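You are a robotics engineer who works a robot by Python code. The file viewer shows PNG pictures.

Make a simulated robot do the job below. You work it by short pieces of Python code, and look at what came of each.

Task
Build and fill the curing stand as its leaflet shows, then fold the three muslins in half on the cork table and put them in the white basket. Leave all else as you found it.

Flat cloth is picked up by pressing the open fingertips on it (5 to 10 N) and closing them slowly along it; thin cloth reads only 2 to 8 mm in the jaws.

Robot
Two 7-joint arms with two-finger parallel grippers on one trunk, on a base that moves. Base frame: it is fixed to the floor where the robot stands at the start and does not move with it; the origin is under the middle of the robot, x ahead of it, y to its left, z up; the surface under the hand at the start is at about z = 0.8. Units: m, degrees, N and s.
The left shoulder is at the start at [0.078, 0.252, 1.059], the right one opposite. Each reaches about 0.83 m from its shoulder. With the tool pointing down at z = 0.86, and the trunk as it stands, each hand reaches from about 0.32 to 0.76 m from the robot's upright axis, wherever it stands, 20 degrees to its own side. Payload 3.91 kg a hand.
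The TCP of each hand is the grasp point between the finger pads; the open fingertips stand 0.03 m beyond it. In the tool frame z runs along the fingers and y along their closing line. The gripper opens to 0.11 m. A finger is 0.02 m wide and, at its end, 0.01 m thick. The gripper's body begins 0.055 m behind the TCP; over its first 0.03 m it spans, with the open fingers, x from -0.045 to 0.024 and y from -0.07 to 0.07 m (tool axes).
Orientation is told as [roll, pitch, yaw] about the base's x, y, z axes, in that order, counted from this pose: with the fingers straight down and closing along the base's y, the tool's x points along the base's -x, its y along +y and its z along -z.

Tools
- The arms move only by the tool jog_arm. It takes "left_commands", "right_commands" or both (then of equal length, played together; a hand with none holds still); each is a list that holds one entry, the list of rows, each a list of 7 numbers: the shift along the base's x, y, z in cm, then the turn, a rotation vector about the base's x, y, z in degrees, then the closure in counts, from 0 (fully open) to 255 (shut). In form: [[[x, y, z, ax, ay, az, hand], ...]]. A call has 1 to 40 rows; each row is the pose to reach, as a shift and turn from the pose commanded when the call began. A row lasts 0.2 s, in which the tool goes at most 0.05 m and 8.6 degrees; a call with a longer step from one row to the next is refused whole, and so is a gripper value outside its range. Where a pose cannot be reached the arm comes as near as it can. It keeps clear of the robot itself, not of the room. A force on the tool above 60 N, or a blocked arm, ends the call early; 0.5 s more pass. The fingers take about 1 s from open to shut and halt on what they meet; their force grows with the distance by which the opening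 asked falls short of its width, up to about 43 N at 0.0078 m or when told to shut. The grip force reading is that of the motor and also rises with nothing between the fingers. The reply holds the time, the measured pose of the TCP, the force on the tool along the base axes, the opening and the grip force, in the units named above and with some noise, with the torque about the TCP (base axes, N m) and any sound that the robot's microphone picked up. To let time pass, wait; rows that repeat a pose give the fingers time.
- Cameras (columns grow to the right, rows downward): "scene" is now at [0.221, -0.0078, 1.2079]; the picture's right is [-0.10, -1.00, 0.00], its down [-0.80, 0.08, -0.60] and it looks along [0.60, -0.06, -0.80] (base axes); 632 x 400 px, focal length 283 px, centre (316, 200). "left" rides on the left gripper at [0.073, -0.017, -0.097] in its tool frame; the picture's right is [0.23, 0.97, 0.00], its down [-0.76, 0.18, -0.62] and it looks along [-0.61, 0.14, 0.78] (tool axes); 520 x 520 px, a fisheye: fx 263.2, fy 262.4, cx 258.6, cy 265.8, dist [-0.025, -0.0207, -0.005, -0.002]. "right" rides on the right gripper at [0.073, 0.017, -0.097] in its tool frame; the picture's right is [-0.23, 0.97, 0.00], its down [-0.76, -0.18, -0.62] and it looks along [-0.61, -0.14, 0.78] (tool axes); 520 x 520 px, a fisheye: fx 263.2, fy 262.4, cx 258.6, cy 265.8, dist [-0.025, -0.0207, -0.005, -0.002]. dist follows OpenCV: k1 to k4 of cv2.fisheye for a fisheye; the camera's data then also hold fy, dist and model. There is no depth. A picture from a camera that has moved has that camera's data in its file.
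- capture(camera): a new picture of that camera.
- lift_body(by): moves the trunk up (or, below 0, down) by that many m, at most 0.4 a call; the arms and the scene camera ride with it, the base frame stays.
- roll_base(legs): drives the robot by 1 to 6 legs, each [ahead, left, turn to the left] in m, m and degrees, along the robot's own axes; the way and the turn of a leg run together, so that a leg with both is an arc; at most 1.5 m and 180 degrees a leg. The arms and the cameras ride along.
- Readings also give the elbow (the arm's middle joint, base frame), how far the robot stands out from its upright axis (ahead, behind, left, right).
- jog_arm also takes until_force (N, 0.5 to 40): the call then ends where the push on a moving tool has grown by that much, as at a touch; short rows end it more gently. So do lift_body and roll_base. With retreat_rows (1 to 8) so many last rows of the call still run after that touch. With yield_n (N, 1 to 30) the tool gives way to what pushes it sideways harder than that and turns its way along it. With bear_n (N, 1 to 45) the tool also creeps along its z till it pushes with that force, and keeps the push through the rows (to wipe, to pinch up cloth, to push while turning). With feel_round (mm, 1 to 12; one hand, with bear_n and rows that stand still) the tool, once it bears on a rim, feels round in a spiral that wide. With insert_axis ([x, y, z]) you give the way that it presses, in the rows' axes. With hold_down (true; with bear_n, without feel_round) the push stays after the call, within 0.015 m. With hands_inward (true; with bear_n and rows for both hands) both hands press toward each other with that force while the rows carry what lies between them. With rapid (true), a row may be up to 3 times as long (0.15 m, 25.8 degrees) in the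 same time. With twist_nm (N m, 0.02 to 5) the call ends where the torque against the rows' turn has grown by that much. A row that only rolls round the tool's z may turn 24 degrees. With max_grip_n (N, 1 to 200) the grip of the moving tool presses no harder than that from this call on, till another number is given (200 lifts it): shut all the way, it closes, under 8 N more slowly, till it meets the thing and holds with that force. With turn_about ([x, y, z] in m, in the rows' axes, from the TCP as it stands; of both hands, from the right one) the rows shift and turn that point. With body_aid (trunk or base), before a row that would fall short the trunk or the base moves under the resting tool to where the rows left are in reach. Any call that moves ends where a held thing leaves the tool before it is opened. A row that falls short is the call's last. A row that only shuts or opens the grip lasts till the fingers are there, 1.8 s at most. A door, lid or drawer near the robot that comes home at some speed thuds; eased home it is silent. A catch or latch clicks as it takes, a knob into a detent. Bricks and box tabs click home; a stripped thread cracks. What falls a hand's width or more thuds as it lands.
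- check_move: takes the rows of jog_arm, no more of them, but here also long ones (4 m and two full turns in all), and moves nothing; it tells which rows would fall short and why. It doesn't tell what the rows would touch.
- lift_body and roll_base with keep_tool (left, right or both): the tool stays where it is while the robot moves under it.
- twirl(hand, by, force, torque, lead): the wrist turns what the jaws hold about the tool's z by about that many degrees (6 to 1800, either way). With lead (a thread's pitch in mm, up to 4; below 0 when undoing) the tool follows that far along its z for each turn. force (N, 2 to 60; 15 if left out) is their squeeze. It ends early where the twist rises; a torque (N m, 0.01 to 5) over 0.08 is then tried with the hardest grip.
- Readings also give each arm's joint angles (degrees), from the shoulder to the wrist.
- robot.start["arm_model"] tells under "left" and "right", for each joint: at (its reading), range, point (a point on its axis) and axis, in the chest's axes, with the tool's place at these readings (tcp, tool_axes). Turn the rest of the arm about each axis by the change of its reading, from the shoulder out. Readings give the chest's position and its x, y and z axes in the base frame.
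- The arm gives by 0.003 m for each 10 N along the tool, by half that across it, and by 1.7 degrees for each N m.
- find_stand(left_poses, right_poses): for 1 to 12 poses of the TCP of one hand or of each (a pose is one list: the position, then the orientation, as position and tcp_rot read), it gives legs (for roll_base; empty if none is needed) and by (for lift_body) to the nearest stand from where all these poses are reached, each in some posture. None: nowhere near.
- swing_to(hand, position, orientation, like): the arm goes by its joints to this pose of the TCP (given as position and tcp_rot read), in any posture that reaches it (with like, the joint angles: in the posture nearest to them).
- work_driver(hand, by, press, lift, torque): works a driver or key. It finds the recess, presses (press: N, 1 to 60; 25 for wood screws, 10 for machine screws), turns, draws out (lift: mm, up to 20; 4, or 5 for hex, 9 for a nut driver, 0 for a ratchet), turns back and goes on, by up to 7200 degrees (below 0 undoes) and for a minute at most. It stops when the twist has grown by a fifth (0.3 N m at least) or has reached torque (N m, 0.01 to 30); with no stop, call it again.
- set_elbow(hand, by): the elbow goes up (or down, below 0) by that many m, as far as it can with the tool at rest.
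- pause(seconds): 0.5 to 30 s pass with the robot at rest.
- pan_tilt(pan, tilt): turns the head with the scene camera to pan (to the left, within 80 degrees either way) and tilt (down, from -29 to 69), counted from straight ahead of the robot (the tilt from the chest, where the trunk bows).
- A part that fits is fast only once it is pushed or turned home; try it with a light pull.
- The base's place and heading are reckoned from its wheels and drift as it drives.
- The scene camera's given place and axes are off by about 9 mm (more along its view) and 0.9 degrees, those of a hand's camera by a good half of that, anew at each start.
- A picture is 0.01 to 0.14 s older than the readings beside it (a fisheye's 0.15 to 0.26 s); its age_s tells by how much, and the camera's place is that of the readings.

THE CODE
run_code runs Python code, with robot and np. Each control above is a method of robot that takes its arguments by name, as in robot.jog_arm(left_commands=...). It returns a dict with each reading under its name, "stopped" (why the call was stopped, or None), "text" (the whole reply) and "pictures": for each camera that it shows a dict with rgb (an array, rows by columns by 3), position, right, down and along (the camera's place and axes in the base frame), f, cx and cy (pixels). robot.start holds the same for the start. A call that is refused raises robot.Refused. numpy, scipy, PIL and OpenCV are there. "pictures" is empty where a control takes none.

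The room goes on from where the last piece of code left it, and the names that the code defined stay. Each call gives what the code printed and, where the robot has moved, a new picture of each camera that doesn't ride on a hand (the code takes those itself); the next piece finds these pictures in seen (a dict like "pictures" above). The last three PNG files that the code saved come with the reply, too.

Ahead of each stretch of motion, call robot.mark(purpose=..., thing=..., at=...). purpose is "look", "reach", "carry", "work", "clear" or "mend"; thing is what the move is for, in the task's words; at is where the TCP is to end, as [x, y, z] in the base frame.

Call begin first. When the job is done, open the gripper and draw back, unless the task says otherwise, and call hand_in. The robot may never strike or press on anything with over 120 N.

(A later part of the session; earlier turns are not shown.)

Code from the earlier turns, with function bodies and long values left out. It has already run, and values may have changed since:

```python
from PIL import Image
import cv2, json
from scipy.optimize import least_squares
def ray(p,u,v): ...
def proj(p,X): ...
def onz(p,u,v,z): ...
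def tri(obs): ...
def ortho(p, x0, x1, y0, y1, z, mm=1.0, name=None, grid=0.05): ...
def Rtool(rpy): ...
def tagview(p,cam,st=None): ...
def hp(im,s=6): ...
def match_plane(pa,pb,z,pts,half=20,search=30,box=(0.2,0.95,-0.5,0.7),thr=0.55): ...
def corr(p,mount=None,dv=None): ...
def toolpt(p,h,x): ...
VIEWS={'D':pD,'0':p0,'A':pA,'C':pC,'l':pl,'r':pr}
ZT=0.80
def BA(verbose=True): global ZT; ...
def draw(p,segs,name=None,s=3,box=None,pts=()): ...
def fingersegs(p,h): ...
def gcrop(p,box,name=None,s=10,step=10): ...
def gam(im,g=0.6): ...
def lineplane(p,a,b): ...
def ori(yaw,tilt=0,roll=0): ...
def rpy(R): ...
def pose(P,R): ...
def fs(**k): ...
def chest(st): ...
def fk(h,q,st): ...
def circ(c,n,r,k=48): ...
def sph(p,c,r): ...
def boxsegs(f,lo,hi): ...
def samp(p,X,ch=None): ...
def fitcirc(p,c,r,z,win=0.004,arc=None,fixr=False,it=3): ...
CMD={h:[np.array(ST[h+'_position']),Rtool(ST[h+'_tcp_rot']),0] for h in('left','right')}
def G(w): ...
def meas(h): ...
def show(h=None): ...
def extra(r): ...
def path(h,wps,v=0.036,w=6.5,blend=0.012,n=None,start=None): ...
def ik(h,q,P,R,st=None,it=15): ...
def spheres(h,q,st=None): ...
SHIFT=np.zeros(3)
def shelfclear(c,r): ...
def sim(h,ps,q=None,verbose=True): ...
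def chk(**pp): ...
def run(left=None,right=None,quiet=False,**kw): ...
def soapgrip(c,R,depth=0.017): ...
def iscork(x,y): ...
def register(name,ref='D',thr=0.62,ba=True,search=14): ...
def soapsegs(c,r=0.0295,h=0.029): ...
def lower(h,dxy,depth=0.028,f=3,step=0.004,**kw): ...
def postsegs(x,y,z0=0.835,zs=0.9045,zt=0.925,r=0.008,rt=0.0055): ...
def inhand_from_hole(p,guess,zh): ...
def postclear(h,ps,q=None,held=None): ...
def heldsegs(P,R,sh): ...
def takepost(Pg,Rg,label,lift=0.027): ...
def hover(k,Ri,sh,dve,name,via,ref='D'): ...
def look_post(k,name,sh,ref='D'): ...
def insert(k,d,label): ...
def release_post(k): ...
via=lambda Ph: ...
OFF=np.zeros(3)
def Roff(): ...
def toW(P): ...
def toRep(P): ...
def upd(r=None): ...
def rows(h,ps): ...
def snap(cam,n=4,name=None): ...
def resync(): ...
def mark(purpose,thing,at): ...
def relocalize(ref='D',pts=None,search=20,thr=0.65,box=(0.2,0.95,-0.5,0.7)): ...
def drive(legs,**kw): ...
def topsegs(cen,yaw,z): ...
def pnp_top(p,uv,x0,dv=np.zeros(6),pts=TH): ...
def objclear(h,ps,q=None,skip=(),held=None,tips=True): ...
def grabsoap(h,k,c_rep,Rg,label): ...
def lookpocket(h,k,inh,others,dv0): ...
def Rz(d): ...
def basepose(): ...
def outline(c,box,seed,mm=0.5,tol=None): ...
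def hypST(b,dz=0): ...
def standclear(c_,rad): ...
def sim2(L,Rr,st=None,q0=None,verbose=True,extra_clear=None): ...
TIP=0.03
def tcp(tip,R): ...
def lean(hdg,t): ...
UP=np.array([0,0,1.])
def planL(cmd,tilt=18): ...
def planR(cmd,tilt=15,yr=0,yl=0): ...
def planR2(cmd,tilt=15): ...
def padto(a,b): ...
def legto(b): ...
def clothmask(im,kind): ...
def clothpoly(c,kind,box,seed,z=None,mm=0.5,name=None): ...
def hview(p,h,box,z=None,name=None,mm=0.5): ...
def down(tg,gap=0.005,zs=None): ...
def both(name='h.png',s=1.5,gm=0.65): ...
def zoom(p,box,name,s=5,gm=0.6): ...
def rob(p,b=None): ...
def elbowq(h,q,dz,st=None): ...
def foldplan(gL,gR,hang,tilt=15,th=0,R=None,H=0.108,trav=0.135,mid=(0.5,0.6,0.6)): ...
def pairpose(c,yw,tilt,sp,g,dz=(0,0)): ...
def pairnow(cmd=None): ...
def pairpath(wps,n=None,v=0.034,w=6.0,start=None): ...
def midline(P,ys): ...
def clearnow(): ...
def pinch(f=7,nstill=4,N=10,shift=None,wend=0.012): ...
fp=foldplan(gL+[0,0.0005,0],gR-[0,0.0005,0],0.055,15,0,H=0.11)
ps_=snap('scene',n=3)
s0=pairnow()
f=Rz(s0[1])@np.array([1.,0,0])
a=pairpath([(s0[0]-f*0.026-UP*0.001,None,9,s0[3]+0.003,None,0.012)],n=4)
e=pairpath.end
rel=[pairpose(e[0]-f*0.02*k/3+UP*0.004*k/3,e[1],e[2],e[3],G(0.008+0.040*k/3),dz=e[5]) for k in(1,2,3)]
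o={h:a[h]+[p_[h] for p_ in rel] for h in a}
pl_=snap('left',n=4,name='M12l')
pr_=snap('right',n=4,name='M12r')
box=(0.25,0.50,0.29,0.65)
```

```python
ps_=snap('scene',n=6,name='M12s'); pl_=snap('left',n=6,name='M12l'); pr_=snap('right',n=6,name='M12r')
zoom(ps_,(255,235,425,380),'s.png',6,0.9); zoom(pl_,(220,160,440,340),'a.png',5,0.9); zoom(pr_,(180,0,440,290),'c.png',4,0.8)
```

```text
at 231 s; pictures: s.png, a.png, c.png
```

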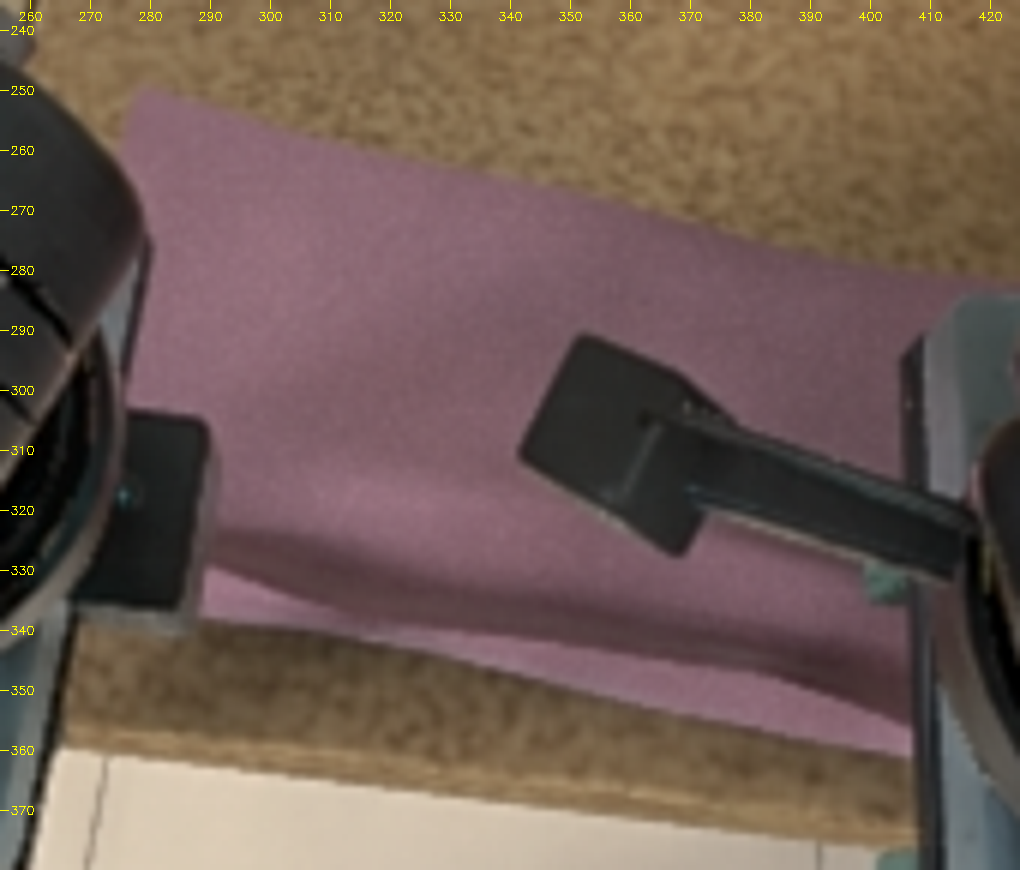

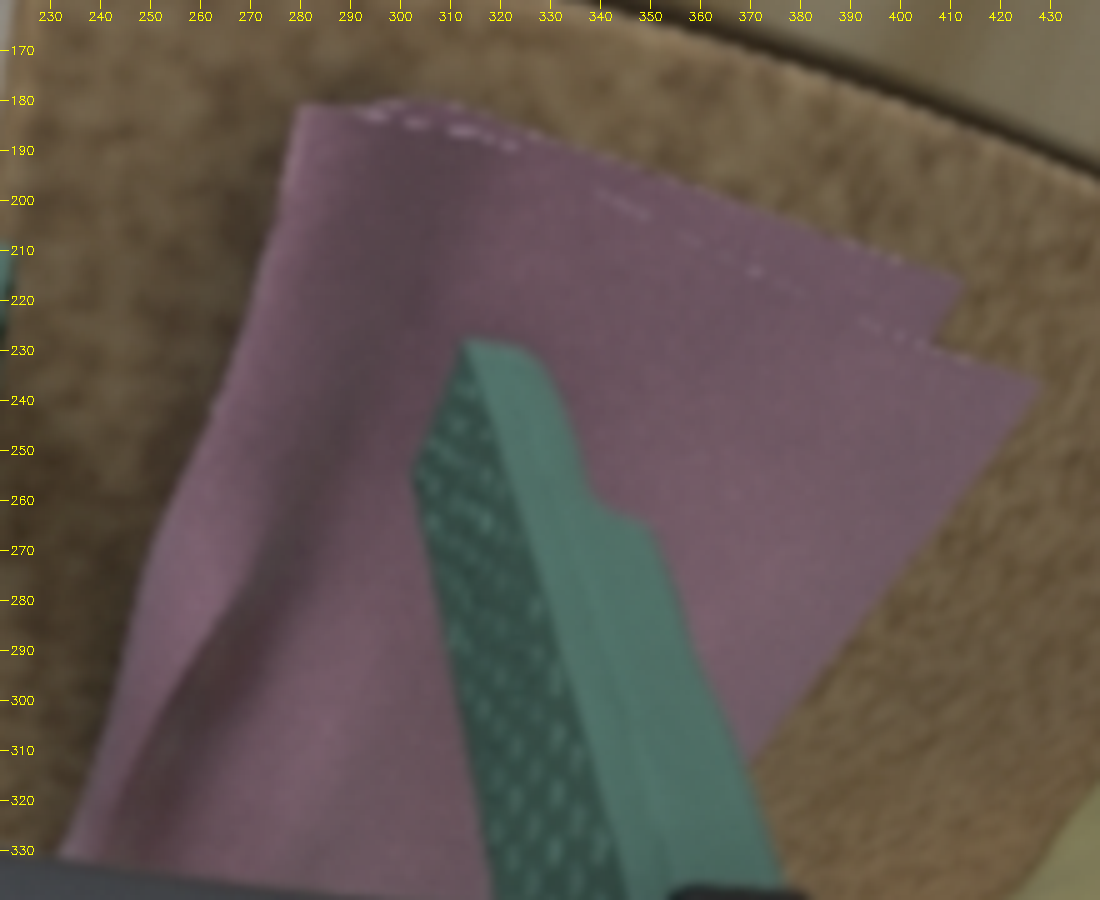

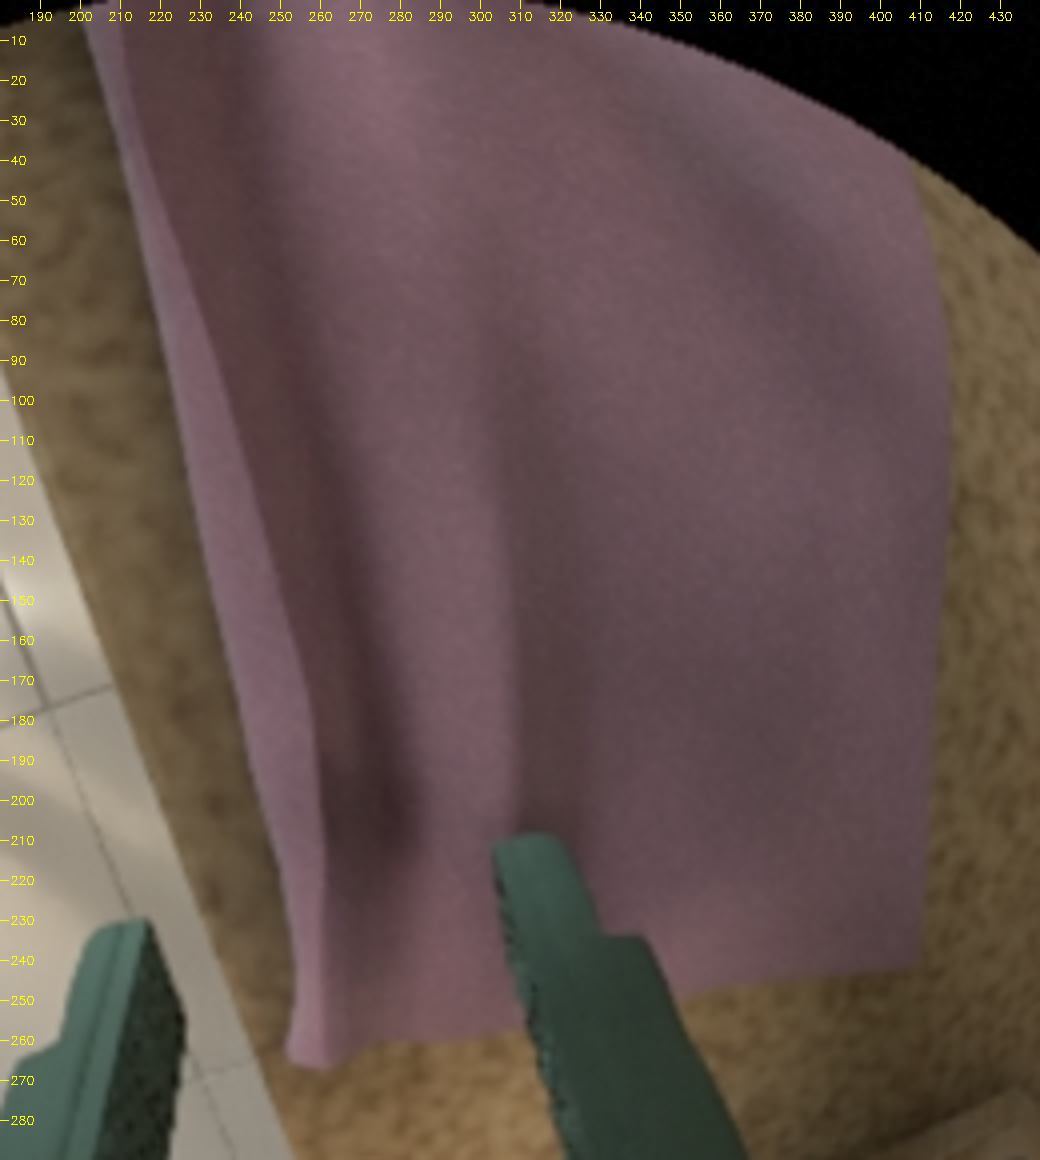

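```python
c_s=corr(ps_); c_l=corr(VIEWS['M10l'])
print('near-left corner when hanging',tri([(c_s,273,226),(c_l,403/1.5,222/1.5)]))
def fsw(plist):
    L=[];Rr=[]
    for c,yw,tl in plist:
        pp=pairpose(c,yw,tl,0.194,255)
        for h,lst in(('left',L),('right',Rr)):
            lst.append([*toRep(pp[h][0]),*[float(a) for a in rpy(Roff().T@pp[h][1])]])
    r=robot.find_stand(left_poses=L,right_poses=Rr); print([(np.round(c,2).tolist(),t) for c,_,t in plist],'->',{k:r[k] for k in r if k in('legs','by')} or r['text'])
print(basepose())
y=0.47
fsw([((0.82,y,1.16),2.5,0)]); fsw([((0.82,y,1.16),2.5,-10)]); fsw([((0.66,y,1.30),2.5,0),((0.82,y,1.16),2.5,0)])
fsw([((0.90,y,1.27),2.5,45)]); fsw([((0.90,y,1.27),2.5,30)]); fsw([((0.70,y,1.32),2.5,45),((0.90,y,1.27),2.5,45),((0.77,y,1.16),2.5,22)])
print(robot.find_stand(left_poses=[[0.8,0.55,1.19,0,0,-90]])['text'])
```

```text
near-left corner when hanging (array([0.4657, 0.597 , 0.8244]), [1.8, 1.8])
[-0.0404  0.455   2.4922]
[([0.82, 0.47, 1.16], 0)] -> {'legs': None, 'by': None}
[([0.82, 0.47, 1.16], -10)] -> {'legs': None, 'by': None}
[([0.66, 0.47, 1.3], 0), ([0.82, 0.47, 1.16], 0)] -> {'legs': None, 'by': None}
[([0.9, 0.47, 1.27], 45)] -> {'legs': None, 'by': None}
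[([0.9, 0.47, 1.27], 30)] -> {'legs': None, 'by': None}
[([0.7, 0.47, 1.32], 45), ([0.9, 0.47, 1.27], 45), ([0.77, 0.47, 1.16], 22)] -> {'legs': None, 'by': None}
legs: [[0.225, -0.225, 0.0], [0.0, 0.0, -30.0]]
by: 0.1
at 231 s; pictures: scene
```

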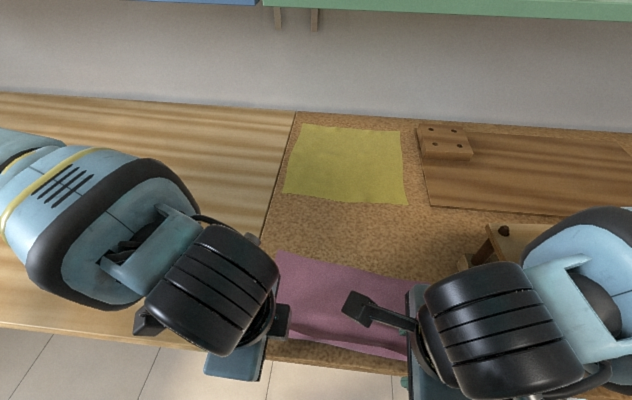

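```python
for tl in(0,22,45):
    for x in(0.5,0.56,0.62,0.68,0.74,0.80):
        fsw([((x,y,1.16 if tl<40 else 1.27),2.5,tl)])
print(robot.start['text'][-400:]); print({k:(v if k not in('left','right') else '') for k,v in robot.start['arm_model'].items()})
```

```text
[([0.5, 0.47, 1.16], 0)] -> {'legs': [[0.075, 0.0, 0.0]], 'by': 0.1}
[([0.56, 0.47, 1.16], 0)] -> {'legs': [[0.15, 0.0, 0.0]], 'by': 0.1}
[([0.62, 0.47, 1.16], 0)] -> {'legs': [[0.15, 0.0, 0.0]], 'by': 0.1}
[([0.68, 0.47, 1.16], 0)] -> {'legs': [[0.225, -0.225, 0.0], [0.0, 0.0, 15.0]], 'by': 0.1}
[([0.74, 0.47, 1.16], 0)] -> {'legs': None, 'by': None}
[([0.8, 0.47, 1.16], 0)] -> {'legs': None, 'by': None}
[([0.5, 0.47, 1.16], 22)] -> {'legs': [], 'by': 0.0}
[([0.56, 0.47, 1.16], 22)] -> {'legs': [[0.075, 0.0, 0.0]], 'by': 0.0}
[([0.62, 0.47, 1.16], 22)] -> {'legs': [[0.15, 0.0, 0.0]], 'by': 0.0}
[([0.68, 0.47, 1.16], 22)] -> {'legs': [[0.15, 0.0, 0.0]], 'by': 0.1}
[([0.74, 0.47, 1.16], 22)] -> {'legs': [[0.225, -0.225, 0.0], [0.0, 0.0, 15.0]], 'by': 0.1}
[([0.8, 0.47, 1.16], 22)] -> {'legs': [[0.225, -0.225, 0.0], [0.0, 0.0, 15.0]], 'by': 0.1}
[([0.5, 0.47, 1.27], 45)] -> {'legs': [], 'by': 0.0}
[([0.56, 0.47, 1.27], 45)] -> {'legs': [], 'by': 0.1}
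[([0.62, 0.47, 1.27], 45)] -> {'legs': [[0.075, 0.0, 0.0]], 'by': 0.1}
[([0.68, 0.47, 1.27], 45)] -> {'legs': [[0.15, 0.0, 0.0]], 'by': 0.1}
[([0.74, 0.47, 1.27], 45)] -> {'legs': [[0.15, 0.0, 0.0]], 'by': 0.1}
[([0.8, 0.47, 1.27], 45)] -> {'legs': [[0.225, -0.225, 0.0], [0.0, 0.0, 15.0]], 'by': 0.1}
t_finger_force: 0.1
right_joint angles: [154.1, 41.4, -87.1, 114.6, -58.4, 100.8, -103.4]
right_elbow: [0.306, -0.45, 1.2011]
trunk travel left (down, up): [-0.321, 0.193]
robot x, y, heading: [-0.0023, 0.0018, -0.1]
stands out: [0.55, 0.31, 0.56, 0.51]
chest position: [0.0605, 0.0002, 1.0695]
chest axes: [[0.8438, 0.0, -0.5367], [0.0, 1.0, 0.0], [0.5367, 0.0, 0.8438]]
head pan, tilt: [-5.5, 53.1]
{'left': '', 'right': ''}
at 231 s; pictures: scene
```

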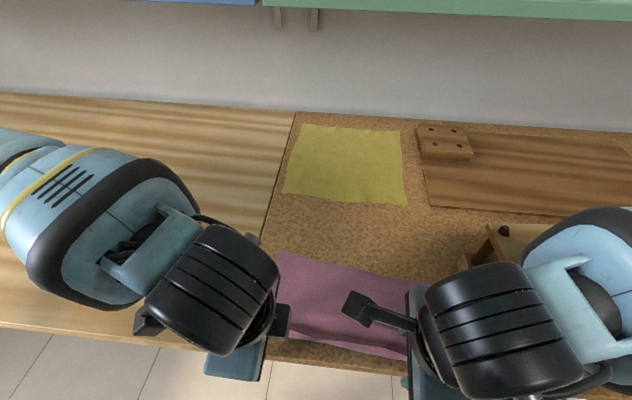

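```python
s0=pairnow(); print(s0)
cR=np.array([0.3055,s0[0][1],ZT+0.010])
o=pairpath([(cR+UP*0.003,1.0,3,0.194,None,0.012),(cR,None,None,None,None,0.006)],n=4)
for h in o: o[h][-1]=pairpose(cR,1.0,3,0.194,s0[4])[h]
sim2(o['left'],o['right'])
mark('mend','pink muslin',o['left'][-1][0])
r=run(**o,quiet=True)
def pinch(f=7,nstill=4,N=10,shift=None,wend=0.012):
    o={}
    for h in('left','right'):
        P,R,g=CMD[h]; w0=0.11*(1-g/255); ws=list(np.linspace(w0,wend,N)[1:])+[0]
        sh=np.zeros(3) if shift is None else np.array(shift)
        o[h]=[(P,R,g)]*nstill+[(P+sh*(w0-max(w,0.005))/2,R,G(w)) for k,w in enumerate(ws)]; o[h]+=[o[h][-1]]
    return run(**o,bear_n=f)
r=pinch(f=5,nstill=5,N=6,shift=[-0.25,0,0])
pl_=snap('left',n=4,name='M13l'); pr_=snap('right',n=4,name='M13r'); both(gm=0.85)
box=(0.25,0.50,0.29,0.65)
Image.fromarray(np.vstack([hview(pl_,'left',box,ZT+0.005,mm=0.5),hview(pr_,'right',box,ZT+0.005,mm=0.5)])).save('b.png')
```

```text
(array([0.2931, 0.464 , 0.8191]), np.float64(2.88340603829859), np.float64(9.0), np.float64(0.19126403792449517), 144.0, (np.float64(-0.0003497258494721267), np.float64(0.0003497258494721267)))
4 rows err 0.0002 {'shelf': (0.214, 'left', 'elbow', 0), 'stand': (0.05, 'right', 'elbow', 3), 'self': (0.046, 'body', 'cam', 0), 'x': (9,)} limits {'left': (6, 'q4', 0), 'right': (5, 'q4', 0)} 
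   qL [120.  31. -93. 133.  83. -89.  11.] qR [122.  33. -95. 135. -97.  88.  14.] elbows [0.32 0.87 1.04] [0.34 0.06 1.05]
  >> left joints allow a turn about the tool's z of : [180.0, -160.0]
  >> right joints allow a turn about the tool's z of : [160.0, -180.0]
  >> left joints allow a turn about the tool's z of : [180.0, -160.0]
  >> right joints allow a turn about the tool's z of : [160.0, -180.0]
left P [0.2974 0.5619 0.8331] rpy [3.1, 0.1, -88.81] F [1.2, -0.2, 5.3] M [0.06, -0.02, 0.01] w 0.0019 gf 35.2 
   q [119.6, 31.1, -94.4, 134.1, 81.1, -88.3, 12.3] elbow [0.317 0.868 1.039]
right P [0.3006 0.3668 0.8351] rpy [3.4, 0.0, -88.81] F [-0.4, 0.4, 6.0] M [0.0, -0.02, 0.02] w 0.0078 gf 17.0 
   q [120.7, 32.7, -95.3, 136.1, -98.9, 87.7, 14.8] elbow [0.345 0.063 1.045]
t 244.9 stopped None chest [0.0156 0.4578 1.0679] base [-0.0451, 0.4628, 2.9]
at 245 s; pictures: scene, h.png, b.png
```

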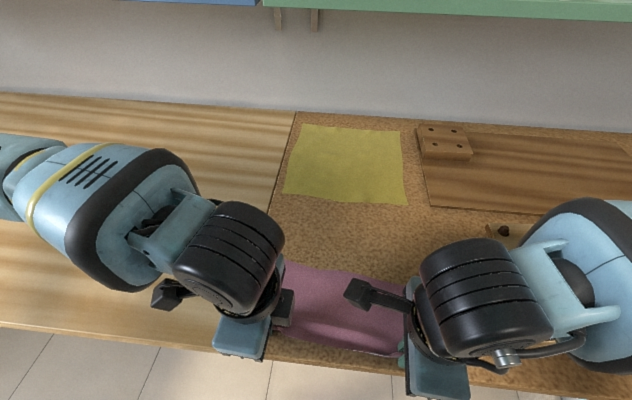

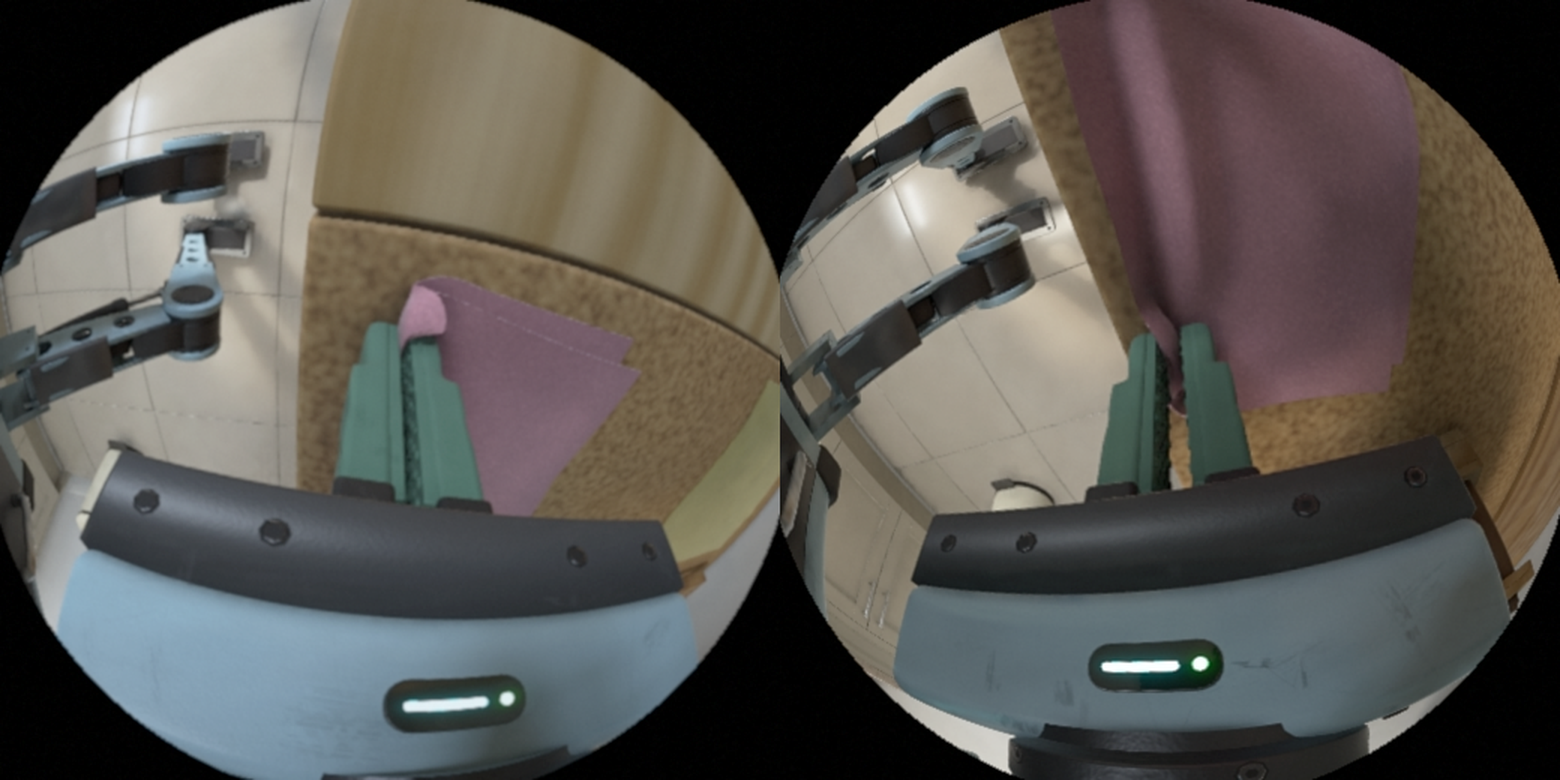

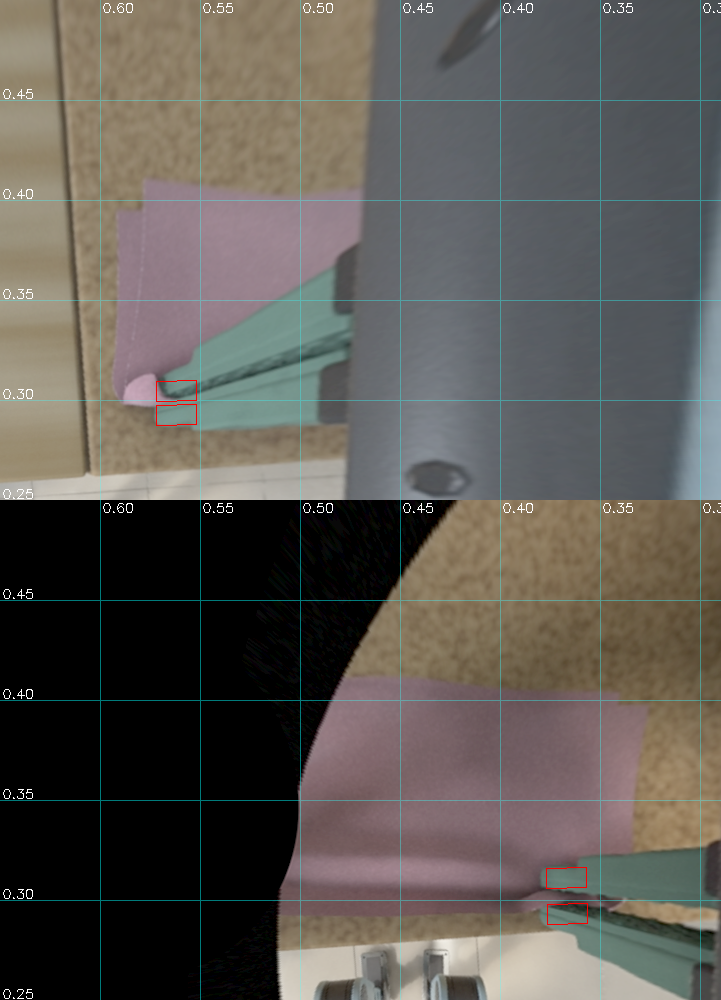

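```python
s0=pairnow(); print(s0); f=Rz(s0[1])@np.array([1.,0,0])
a=pairpath([(s0[0]-f*0.002+UP*0.009,None,14,s0[3],None,0.012)],n=4); e=pairpath.end
rel=[pairpose(e[0]-f*0.016*k/3+UP*0.003*k/3,e[1],e[2]-5*k/3,e[3],G(0.008+0.036*k/3),dz=e[5]) for k in(1,2,3)]
o={h:a[h]+[p_[h] for p_ in rel] for h in a}
sim2(o['left'],o['right']); chk(**o)
mark('mend','pink muslin',o['left'][-1][0])
r=run(**o); clearnow()
pl_=snap('left',n=4,name='M14l'); pr_=snap('right',n=4,name='M14r'); both(gm=0.85)
box=(0.25,0.50,0.29,0.65)
Image.fromarray(np.vstack([hview(pl_,'left',box,ZT+0.005,mm=0.5),hview(pr_,'right',box,ZT+0.005,mm=0.5)])).save('b.png')
```

```text
(array([0.3007, 0.4644, 0.8041]), np.float64(0.9889284363589737), np.float64(3.2497933231431393), np.float64(0.19520589045472228), 255.0, (np.float64(-0.0010044298231677296), np.float64(0.0010044298231677296)))
7 rows err 0.0001 {'shelf': (0.213, 'left', 'elbow', 3), 'stand': (0.046, 'right', 'elbow', 0), 'self': (0.049, 'body', 'cam', 0), 'x': (9,)} limits {'left': (3, 'q4', 6), 'right': (1, 'q4', 3)} 
   qL [121.  30. -95. 141.  77. -91.  21.] qR [ 122.   31.  -95.  143. -103.   90.   24.] elbows [0.32 0.86 1.05] [0.35 0.07 1.05]
check: every row is in reach
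  >> left joints allow a turn about the tool's z of : [190.0, -160.0]
  >> right joints allow a turn about the tool's z of : [150.0, -200.0]
left P [0.2754 0.5617 0.843 ] rpy [8.5, 0.2, -88.71] F [0.5, -0.1, -0.4] M [0.0, 0.05, 0.0] w 0.044 gf 0.1 
   q [120.6, 29.4, -94.4, 141.1, 76.8, -91.2, 20.8] elbow [0.322 0.86  1.044]
right P [0.2802 0.3659 0.8452] rpy [8.8, -0.4, -89.21] F [-0.1, 0.0, -0.4] M [0.0, -0.02, 0.0] w 0.0444 gf 0.0 
   q [121.8, 30.5, -95.1, 142.4, -102.7, 91.2, 23.6] elbow [0.35  0.076 1.05 ]
t 246.8 stopped None chest [0.016  0.4577 1.0679] base [-0.0451, 0.4628, 2.9]
clear (stand, shelf) {'left': ((0.256, 'body'), (0.214, 'elbow')), 'right': ((0.045, 'elbow'), (0.242, 'elbow'))}
at 247 s; pictures: scene, h.png, b.png
```

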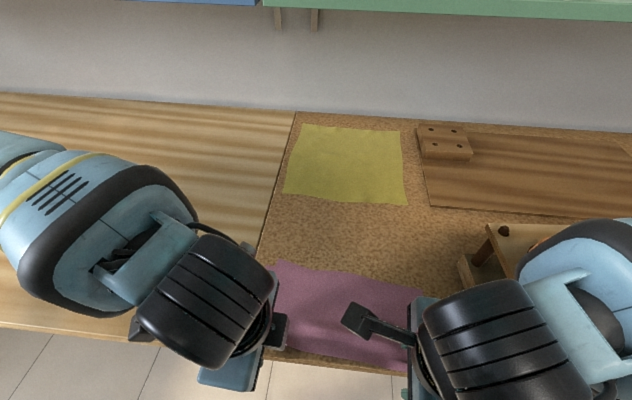

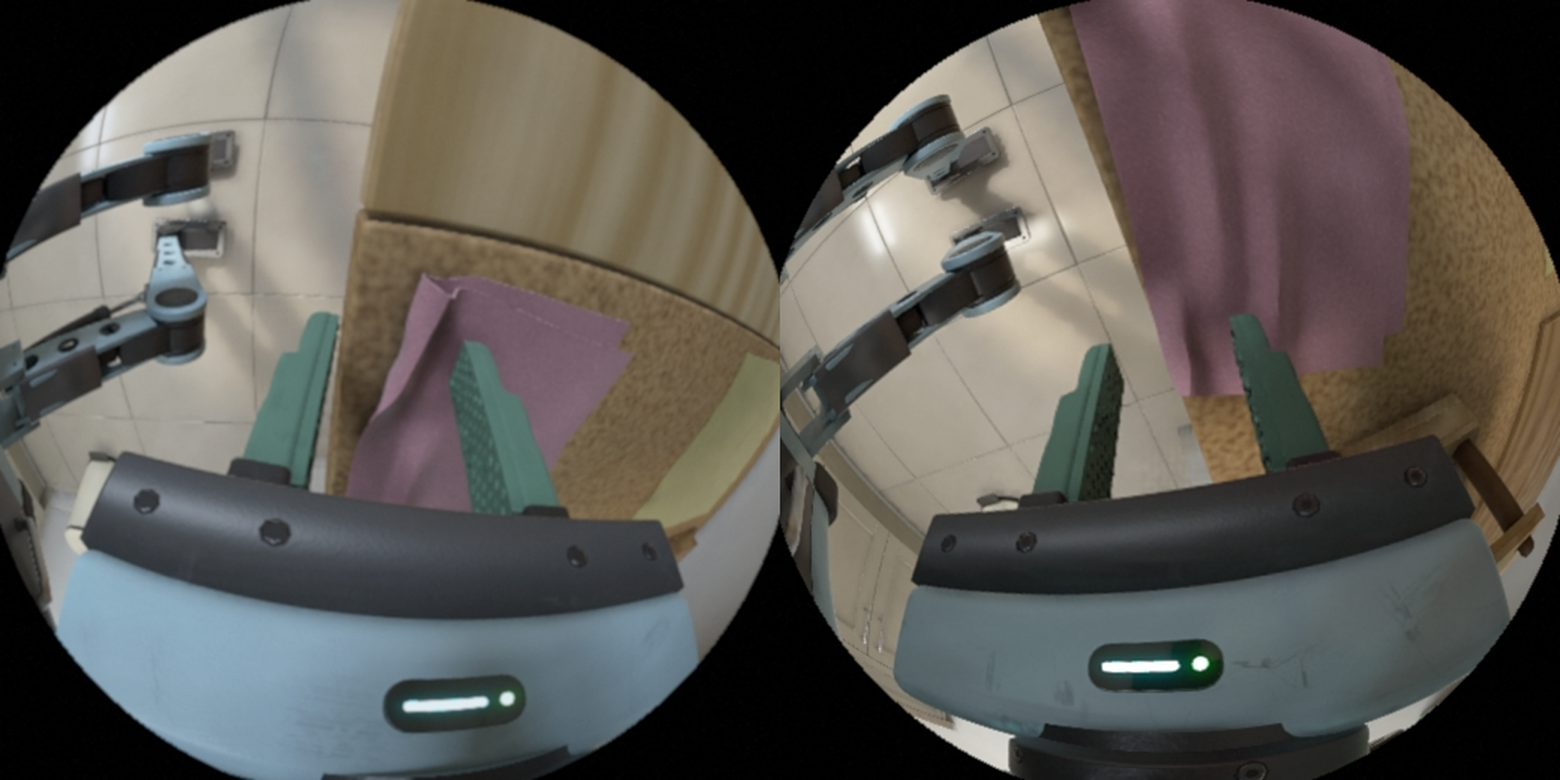

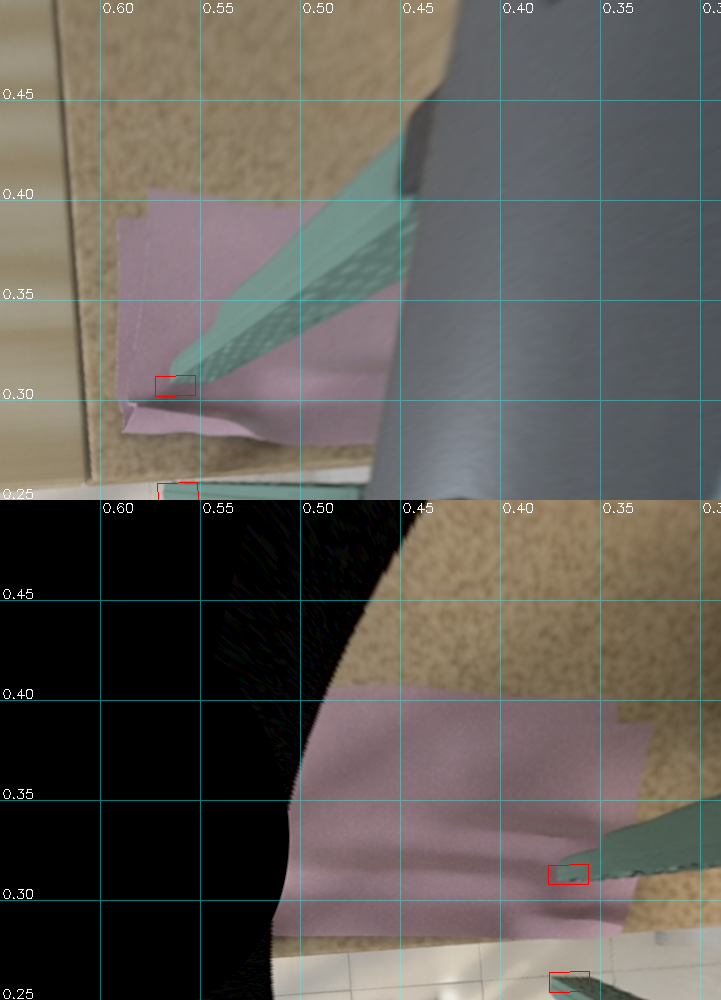

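```python
ps_=snap('scene',n=6,name='M14s')
zoom(VIEWS['M0s'],(30,0,150,50),'a.png',9,0.9); zoom(ps_,(230,0,350,50),'b.png',9,0.9)
def edge_rows(p,cols,r0=0,r1=45):
    im=cv2.GaussianBlur(p['rgb'].astype(np.float32),(0,0),0.7); gr=(im[...,1]-(im[...,0]+im[...,2])/2); out=[]
    for c in cols:
        s=gr[r0:r1,c-2:c+3].mean(1); d=-np.diff(s); i=d.argmax()
        if d[i]>3 and 0<i<len(d)-1: out.append((c+0.5,r0+i+1+0.5*(d[i-1]-d[i+1])/(d[i-1]-2*d[i]+d[i+1])))
    return out
obs=[]
for nm,cols in(('M0s',range(130,620,40)),('G',range(20,620,40)),('M14s',range(350,620,30)),('D',range(130,620,40))):
    e=edge_rows(VIEWS[nm],cols); print(nm,np.round(e,1).tolist()); obs+=[(corr(VIEWS[nm]),u_,v_) for u_,v_ in e]
```

```text
M0s [[130.5, 5.1], [170.5, 6.5], [210.5, 8.0], [250.5, 9.0], [290.5, 10.2], [330.5, 11.6], [370.5, 12.8], [410.5, 13.9], [450.5, 15.1], [490.5, 16.4], [530.5, 17.8], [570.5, 18.9], [610.5, 20.2]]
G [[20.5, 18.9], [60.5, 20.0], [100.5, 21.4], [140.5, 22.7], [180.5, 24.1], [220.5, 25.6], [260.5, 26.9], [300.5, 28.1], [340.5, 29.6], [380.5, 30.9], [420.5, 32.3], [460.5, 33.6], [500.5, 34.9], [540.5, 36.1], [580.5, 37.5]]
M14s [[350.5, 10.1], [380.5, 11.6], [410.5, 12.8], [440.5, 14.1], [470.5, 15.6], [500.5, 16.8], [530.5, 18.0], [560.5, 19.2], [590.5, 20.6]]
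D [[130.5, 6.9], [170.5, 8.1], [210.5, 9.5], [250.5, 10.8], [290.5, 12.1], [330.5, 13.1], [370.5, 14.4], [410.5, 15.6], [450.5, 16.9], [490.5, 18.1], [530.5, 19.5], [570.5, 20.8], [610.5, 21.9]]
at 247 s; pictures: a.png, b.png
```

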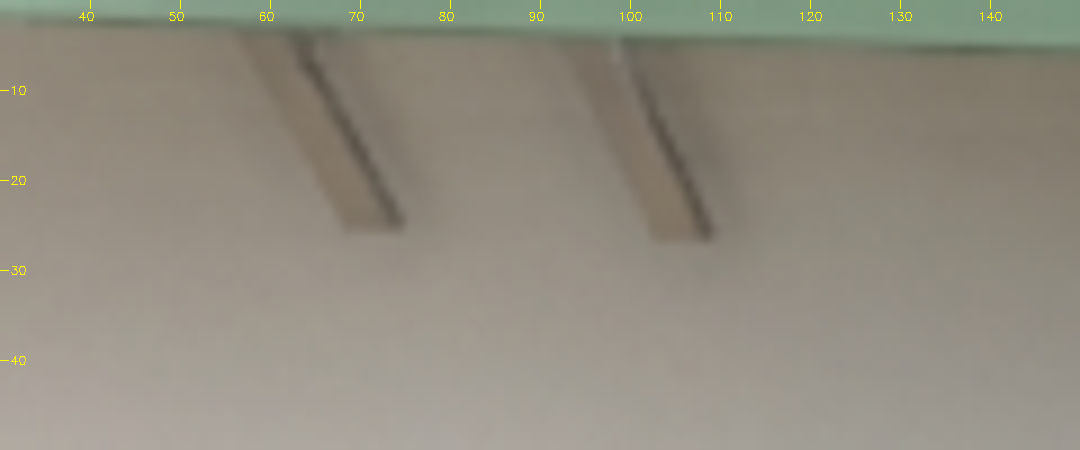

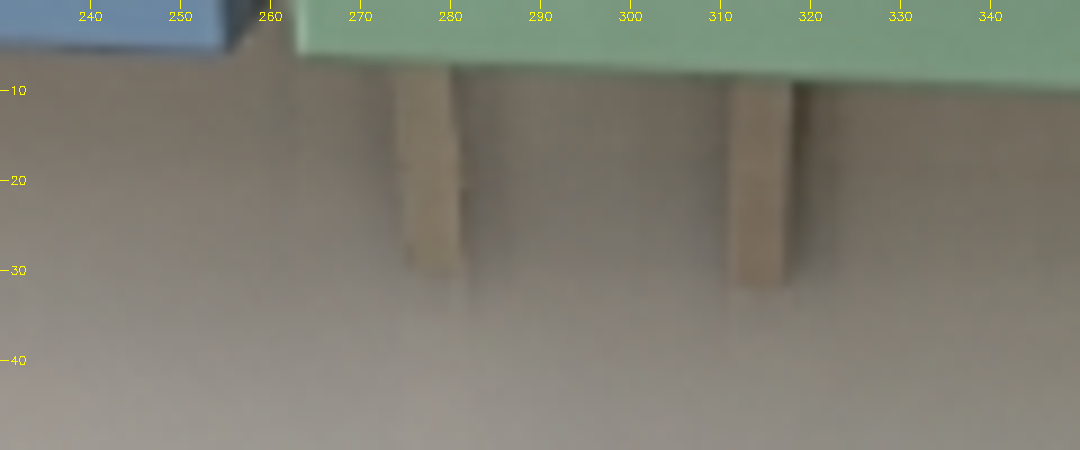

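```python
ca,cb_=corr(VIEWS['M0s']),corr(ps_)
print('bracket1 foot',tri([(ca,71,25.5),(cb_,278.3,30.7)]),'bracket2 foot',tri([(ca,105.5,26.5),(cb_,314.3,32)]))
# upper visible points: on the wall plane?
for (u1,v1),(u2,v2) in(((60,4),(277,7.5)),((95.5,4.5),(314.5,9.3))):
    for c,uv in((ca,(u1,v1)),(cb_,(u2,v2))):
        o_=np.array(c['position']); d=onz(c,*uv,1.0)-o_
        print([ (o_+d*(x-o_[0])/d[0]).round(3).tolist() for x in(0.80,0.85,0.89)])
def res(x):
    out=[]
    for c,u_,v_ in obs:
        P=onz(c,u_,v_,x[2]); dist=np.hypot(*(P-c['position'])[:2]); out.append((P[0]-(x[0]+x[1]*P[1]))*(c['position'][2]-x[2])/0.42*283/0.42)
    return out
s=least_squares(res,[0.655,-0.075,1.12],loss='soft_l1'); print(s.x,np.abs(s.fun).mean())
for z in(1.11,1.115,1.12,1.125,1.13):
    s=least_squares(lambda x:res([x[0],x[1],z]),[0.655,-0.075]); print(z,s.x,np.abs(s.fun).mean())
print('shelf left end',onz(cb_,262.8,6,1.12))
```

```text
bracket1 foot (array([0.8957, 0.6908, 1.0019]), [0.3, 0.3]) bracket2 foot (array([0.9012, 0.6053, 1.0028]), [0.0, 0.0])
[[0.8, 0.591, 1.072], [0.85, 0.642, 1.058], [0.89, 0.682, 1.047]]
[[0.8, 0.661, 1.073], [0.85, 0.676, 1.06], [0.89, 0.688, 1.05]]
[[0.8, 0.515, 1.075], [0.85, 0.559, 1.061], [0.89, 0.594, 1.05]]
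[[0.8, 0.587, 1.074], [0.85, 0.596, 1.061], [0.89, 0.603, 1.051]]
[ 0.6571 -0.0764  1.1216] 0.06035727119709141
1.11 [ 0.7004 -0.0754] 0.577741096188412
1.115 [ 0.6817 -0.0757] 0.31506612874690143
1.12 [ 0.663  -0.0762] 0.09443497872767169
1.125 [ 0.6443 -0.0769] 0.15183823493897905
1.13 [ 0.6257 -0.0778] 0.351117979650035
shelf left end [0.6185 0.626  1.12  ]
at 247 s; pictures: none, as the robot has not moved
```

```python
def shelfclear(c,r):
    c=c-SHIFT; d=c[0]-(0.657-0.0764*c[1]); ztop=1.2 if c[1]<0.15 else 1.145
    dz=max(1.1215-c[2],c[2]-ztop,0); cl=np.hypot(max(-d,0),dz)-r
    if c[1]>0.13-r:
        dz=max(1.145-c[2],c[2]-1.45,0); cl=min(cl,np.sqrt(max(0.03+0.55*max(c[2]-1.145,0)-d,0)**2*0.77+dz**2+max(0.16-c[1],0)**2)-r)
    return cl
resync(); s0=pairnow(); b0=basepose()
yL,yR=np.array([0.6975,0.588,ZT+.003]),np.array([0.708,0.394,ZT+.003]); cY=(yL+yR)/2; ywY=np.degrees(np.arctan2(-(yL-yR)[0],(yL-yR)[1])); spY=np.linalg.norm(yL-yR); fY=Rz(ywY)@np.array([1.,0,0])
def hyppair(s,b):
    b0=basepose(); Q=Rz(b[2]-b0[2]); return (Q@(s[0]-[b0[0],b0[1],0])+[b[0],b[1],0],s[1]+b[2]-b0[2],*s[2:])
def layplan(c,yw,sp,start,H=0.112,hang=0.0,th=45,te=35,trav=0.16,he=0.016):
    f=Rz(yw)@np.array([1.,0,0])
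    up=pairpath([(c+UP*0.006,None,5,sp-0.002,255,0.012),(c+UP*0.022+f*hang*0.3,None,th*0.55,None,None,0.02),(c+UP*H+f*hang,None,th,None,None,0.02)],start=start,w=5); e=pairpath.end
    dn=pairpath([(c+UP*(H-0.035)+f*(hang-0.08),None,(th+te)/2,None,None,0.02),(c+UP*he+f*(hang-trav),None,te,None,None,0.016)],start=e); e=pairpath.end
    rel=[pairpose(e[0]-f*0.016*k/3+UP*0.010*k/3,e[1],e[2],e[3],G(0.008+0.040*k/3),dz=e[5]) for k in(1,2,3)]
    return up,dn,{h:[p_[h] for p_ in rel] for h in up}
for bx in(0.04,0.06):
    b=(bx,0.46,b0[2]); st,_,back=hypST(b); dxy=np.array([b[0]-b0[0],b[1]-b0[1],0]); print(b)
    hov=cY-fY*0.075+UP*0.035
    o1=pairpath([(s0[0]+UP*0.035+fY*0.004,None,None,None,None,0.025),(hov-dxy,ywY,18,spY,G(0.075))],start=s0); e1=pairpath.end
    q1=sim2(o1['left'],o1['right'])
    o2=pairpath([(cY-fY*0.012+UP*0.012,None,5,None,None,0.02),(cY+UP*0.006,None,0,None,None,0.012)],start=hyppair(e1,b)); e2=pairpath.end
    q2=sim2(o2['left'],o2['right'],st,q1)
    for te in(35,28):
        up,dn,rel=layplan(cY,ywY,spY,(cY,ywY,0,spY,255,(0,0)),te=te)
        q3=sim2(up['left'],up['right'],st,q2); q4=sim2(dn['left']+rel['left'],dn['right']+rel['right'],st,q3)
```

```text
(0.04, 0.46, np.float64(2.492181960645215))
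11 rows err 0.0002 {'shelf': (0.114, 'left', 'wrist', 10), 'stand': (0.051, 'right', 'elbow', 0), 'self': (0.049, 'body', 'cam', 10), 'x': (9,)} limits {'left': (3, 'q4', 0), 'right': (1, 'q4', 0)} 
   qL [123.  27. -92.  97.  73. -82. -18.] qR [ 124.   26.  -93.   95. -106.   81.  -20.] elbows [0.33 0.85 1.06] [0.36 0.1  1.06]
7 rows err 0.0002 {'shelf': (0.017, 'right', 'fore', 4), 'stand': (0.04, 'right', 'elbow', 6), 'self': (0.049, 'body', 'cam', 6), 'x': (9,)} limits {'left': (27, 'q6', 6), 'right': (27, 'q6', 6)} 
   qL [120.   9. -90.  49.  89. -88. -50.] qR [121.   7. -91.  46. -91.  88. -52.] elbows [0.44 0.75 1.04] [0.46 0.21 1.04]
11 rows err 0.0 {'shelf': (0.021, 'left', 'fore', 2), 'stand': (0.038, 'right', 'elbow', 0), 'self': (0.046, 'body', 'cam', 1), 'x': (9,)} limits {'left': (29, 'q6', 0), 'right': (29, 'q6', 0)} 
   qL [129.  28. -96.  99.  51. -75. -10.] qR [ 130.   27.  -97.   98. -128.   73.  -11.] elbows [0.4  0.85 1.09] [0.44 0.1  1.09]
16 rows err 0.0002 {'shelf': (0.048, 'left', 'wrist', 0), 'stand': (0.026, 'right', 'fore', 12), 'self': (0.046, 'body', 'cam', 0), 'x': (9,)} limits {'left': (15, 'q4', 15), 'right': (15, 'q4', 15)} 
   qL [ 123.   32. -100.  129.   50.  -89.   12.] qR [ 124.   32. -101.  129. -130.   87.   10.] elbows [0.4  0.88 1.06] [0.43 0.07 1.06]
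11 rows err 0.0 {'shelf': (0.021, 'left', 'fore', 2), 'stand': (0.038, 'right', 'elbow', 0), 'self': (0.046, 'body', 'cam', 1), 'x': (9,)} limits {'left': (29, 'q6', 0), 'right': (29, 'q6', 0)} 
   qL [129.  28. -96.  99.  51. -75. -10.] qR [ 130.   27.  -97.   98. -128.   73.  -11.] elbows [0.4  0.85 1.09] [0.44 0.1  1.09]
15 rows err 0.0002 {'shelf': (0.048, 'left', 'wrist', 0), 'stand': (0.037, 'right', 'fore', 11), 'self': (0.046, 'body', 'cam', 0), 'x': (9,)} limits {'left': (19, 'q4', 14), 'right': (19, 'q4', 14)} 
   qL [124.  32. -98. 125.  59. -86.   7.] qR [ 125.   32.  -99.  125. -121.   85.    5.] elbows [0.4  0.88 1.06] [0.43 0.07 1.07]
(0.06, 0.46, np.float64(2.492181960645215))
11 rows err 0.0002 {'shelf': (0.132, 'left', 'wrist', 10), 'stand': (0.051, 'right', 'elbow', 0), 'self': (0.049, 'body', 'cam', 10), 'x': (9,)} limits {'left': (3, 'q4', 0), 'right': (1, 'q4', 0)} 
   qL [123.  29. -93. 101.  73. -83. -15.] qR [ 124.   27.  -93.  100. -106.   82.  -16.] elbows [0.32 0.85 1.06] [0.36 0.09 1.06]
7 rows err 0.0001 {'shelf': (0.016, 'right', 'fore', 4), 'stand': (0.044, 'right', 'elbow', 1), 'self': (0.048, 'body', 'cam', 5), 'x': (9,)} limits {'left': (27, 'q6', 6), 'right': (27, 'q6', 6)} 
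   qL [120.  13. -91.  58.  89. -88. -44.] qR [121.  11. -91.  56. -91.  88. -46.] elbows [0.45 0.77 1.04] [0.48 0.19 1.05]
11 rows err 0.0 {'shelf': (0.02, 'left', 'fore', 2), 'stand': (0.046, 'right', 'elbow', 1), 'self': (0.046, 'body', 'cam', 1), 'x': (9,)} limits {'left': (29, 'q6', 0), 'right': (29, 'q6', 0)} 
   qL [130.  29. -96. 104.  51. -77.  -8.] qR [ 130.   28.  -97.  103. -129.   75.   -8.] elbows [0.42 0.86 1.09] [0.45 0.09 1.09]
16 rows err 0.0002 {'shelf': (0.047, 'left', 'fore', 0), 'stand': (0.026, 'right', 'fore', 12), 'self': (0.046, 'body', 'cam', 0), 'x': (9,)} limits {'left': (11, 'q4', 15), 'right': (12, 'q4', 15)} 
   qL [ 123.   32. -100.  133.   50.  -91.   14.] qR [ 124.   31. -101.  132. -130.   89.   13.] elbows [0.42 0.88 1.05] [0.45 0.08 1.06]
11 rows err 0.0 {'shelf': (0.02, 'left', 'fore', 2), 'stand': (0.046, 'right', 'elbow', 1), 'self': (0.046, 'body', 'cam', 1), 'x': (9,)} limits {'left': (29, 'q6', 0), 'right': (29, 'q6', 0)} 
   qL [130.  29. -96. 104.  51. -77.  -8.] qR [ 130.   28.  -97.  103. -129.   75.   -8.] elbows [0.42 0.86 1.09] [0.45 0.09 1.09]
15 rows err 0.0002 {'shelf': (0.046, 'left', 'fore', 0), 'stand': (0.036, 'right', 'fore', 11), 'self': (0.046, 'body', 'cam', 0), 'x': (9,)} limits {'left': (15, 'q4', 14), 'right': (16, 'q4', 14)} 
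   qL [124.  32. -98. 129.  59. -88.  10.] qR [ 125.   32.  -98.  128. -121.   87.    9.] elbows [0.41 0.88 1.06] [0.45 0.07 1.06]
at 247 s; pictures: none, as the robot has not moved
```

```python
B3=(0.045,0.46,b0[2]); dxy=np.array([B3[0]-b0[0],B3[1]-b0[1],0]); hov=cY-fY*0.08+UP*0.035
o1=pairpath([(s0[0]+UP*0.035+fY*0.004,None,None,None,None,0.025),(hov-dxy,ywY,18,spY,G(0.075))],start=s0,n=12); e1=pairpath.end
for h in o1: o1[h][-1]=pairpose(*e1[:5])[h]
mark('reach','yellow muslin',yL+UP*TIP)
r=run(**o1,quiet=True)
r=drive([legto(B3)]); print(basepose())
ptsL2=[(x,y) for x in np.arange(0.42,0.58,0.02) for y in np.arange(0.28,0.60,0.025)]
try: relocalize('M14s',pts=ptsL2,search=20,thr=0.6); print(basepose(),OFF)
except Exception as e: print('fail',e)
clearnow()
pl_=snap('left',n=4,name='M15l'); pr_=snap('right',n=4,name='M15r'); both(gm=0.75); ps_=snap('scene',n=4,name='M15s')
box=(0.52,0.88,0.31,0.67)
Image.fromarray(np.hstack([hview(pl_,'left',box,ZT+0.001,mm=0.5),hview(pr_,'right',box,ZT+0.001,mm=0.5)])).save('b.png')
```

```text
>> left joints allow a turn about the tool's z of : [150.0, -210.0]
  >> right joints allow a turn about the tool's z of : [210.0, -150.0]
left P [0.6083 0.5853 0.868 ] rpy [18.2, 0.2, -86.91] F [1.0, 0.0, -0.4] M [0.0, 0.09, 0.0] w 0.0751 gf 0.2 
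   q [123.4, 27.7, -92.6, 99.0, 72.9, -82.4, -16.6] elbow [0.41  0.857 1.061]
right P [0.6185 0.3911 0.868 ] rpy [18.0, -0.1, -86.81] F [0.3, -0.3, -0.3] M [0.04, 0.04, 0.03] w 0.0755 gf 0.2 
   q [124.0, 26.8, -93.3, 98.0, -106.3, 81.5, -17.8] elbow [0.444 0.102 1.064]
t 251.0 stopped None chest [0.1013 0.463  1.0682] base [0.0364, 0.4669, 2.9]
[0.0412 0.4585 2.4922]
reloc n 103 shift mm [-0.8709 -1.0374] deg -0.06834742406956722 res mm 0.060155726244431884
[0.0403 0.458  2.4238] [ 0.     -0.0086 -0.0083]
clear (stand, shelf) {'left': ((0.265, 'body'), (0.054, 'wrist')), 'right': ((0.041, 'elbow'), (0.057, 'wrist'))}
at 251 s; pictures: scene, h.png, b.png
```

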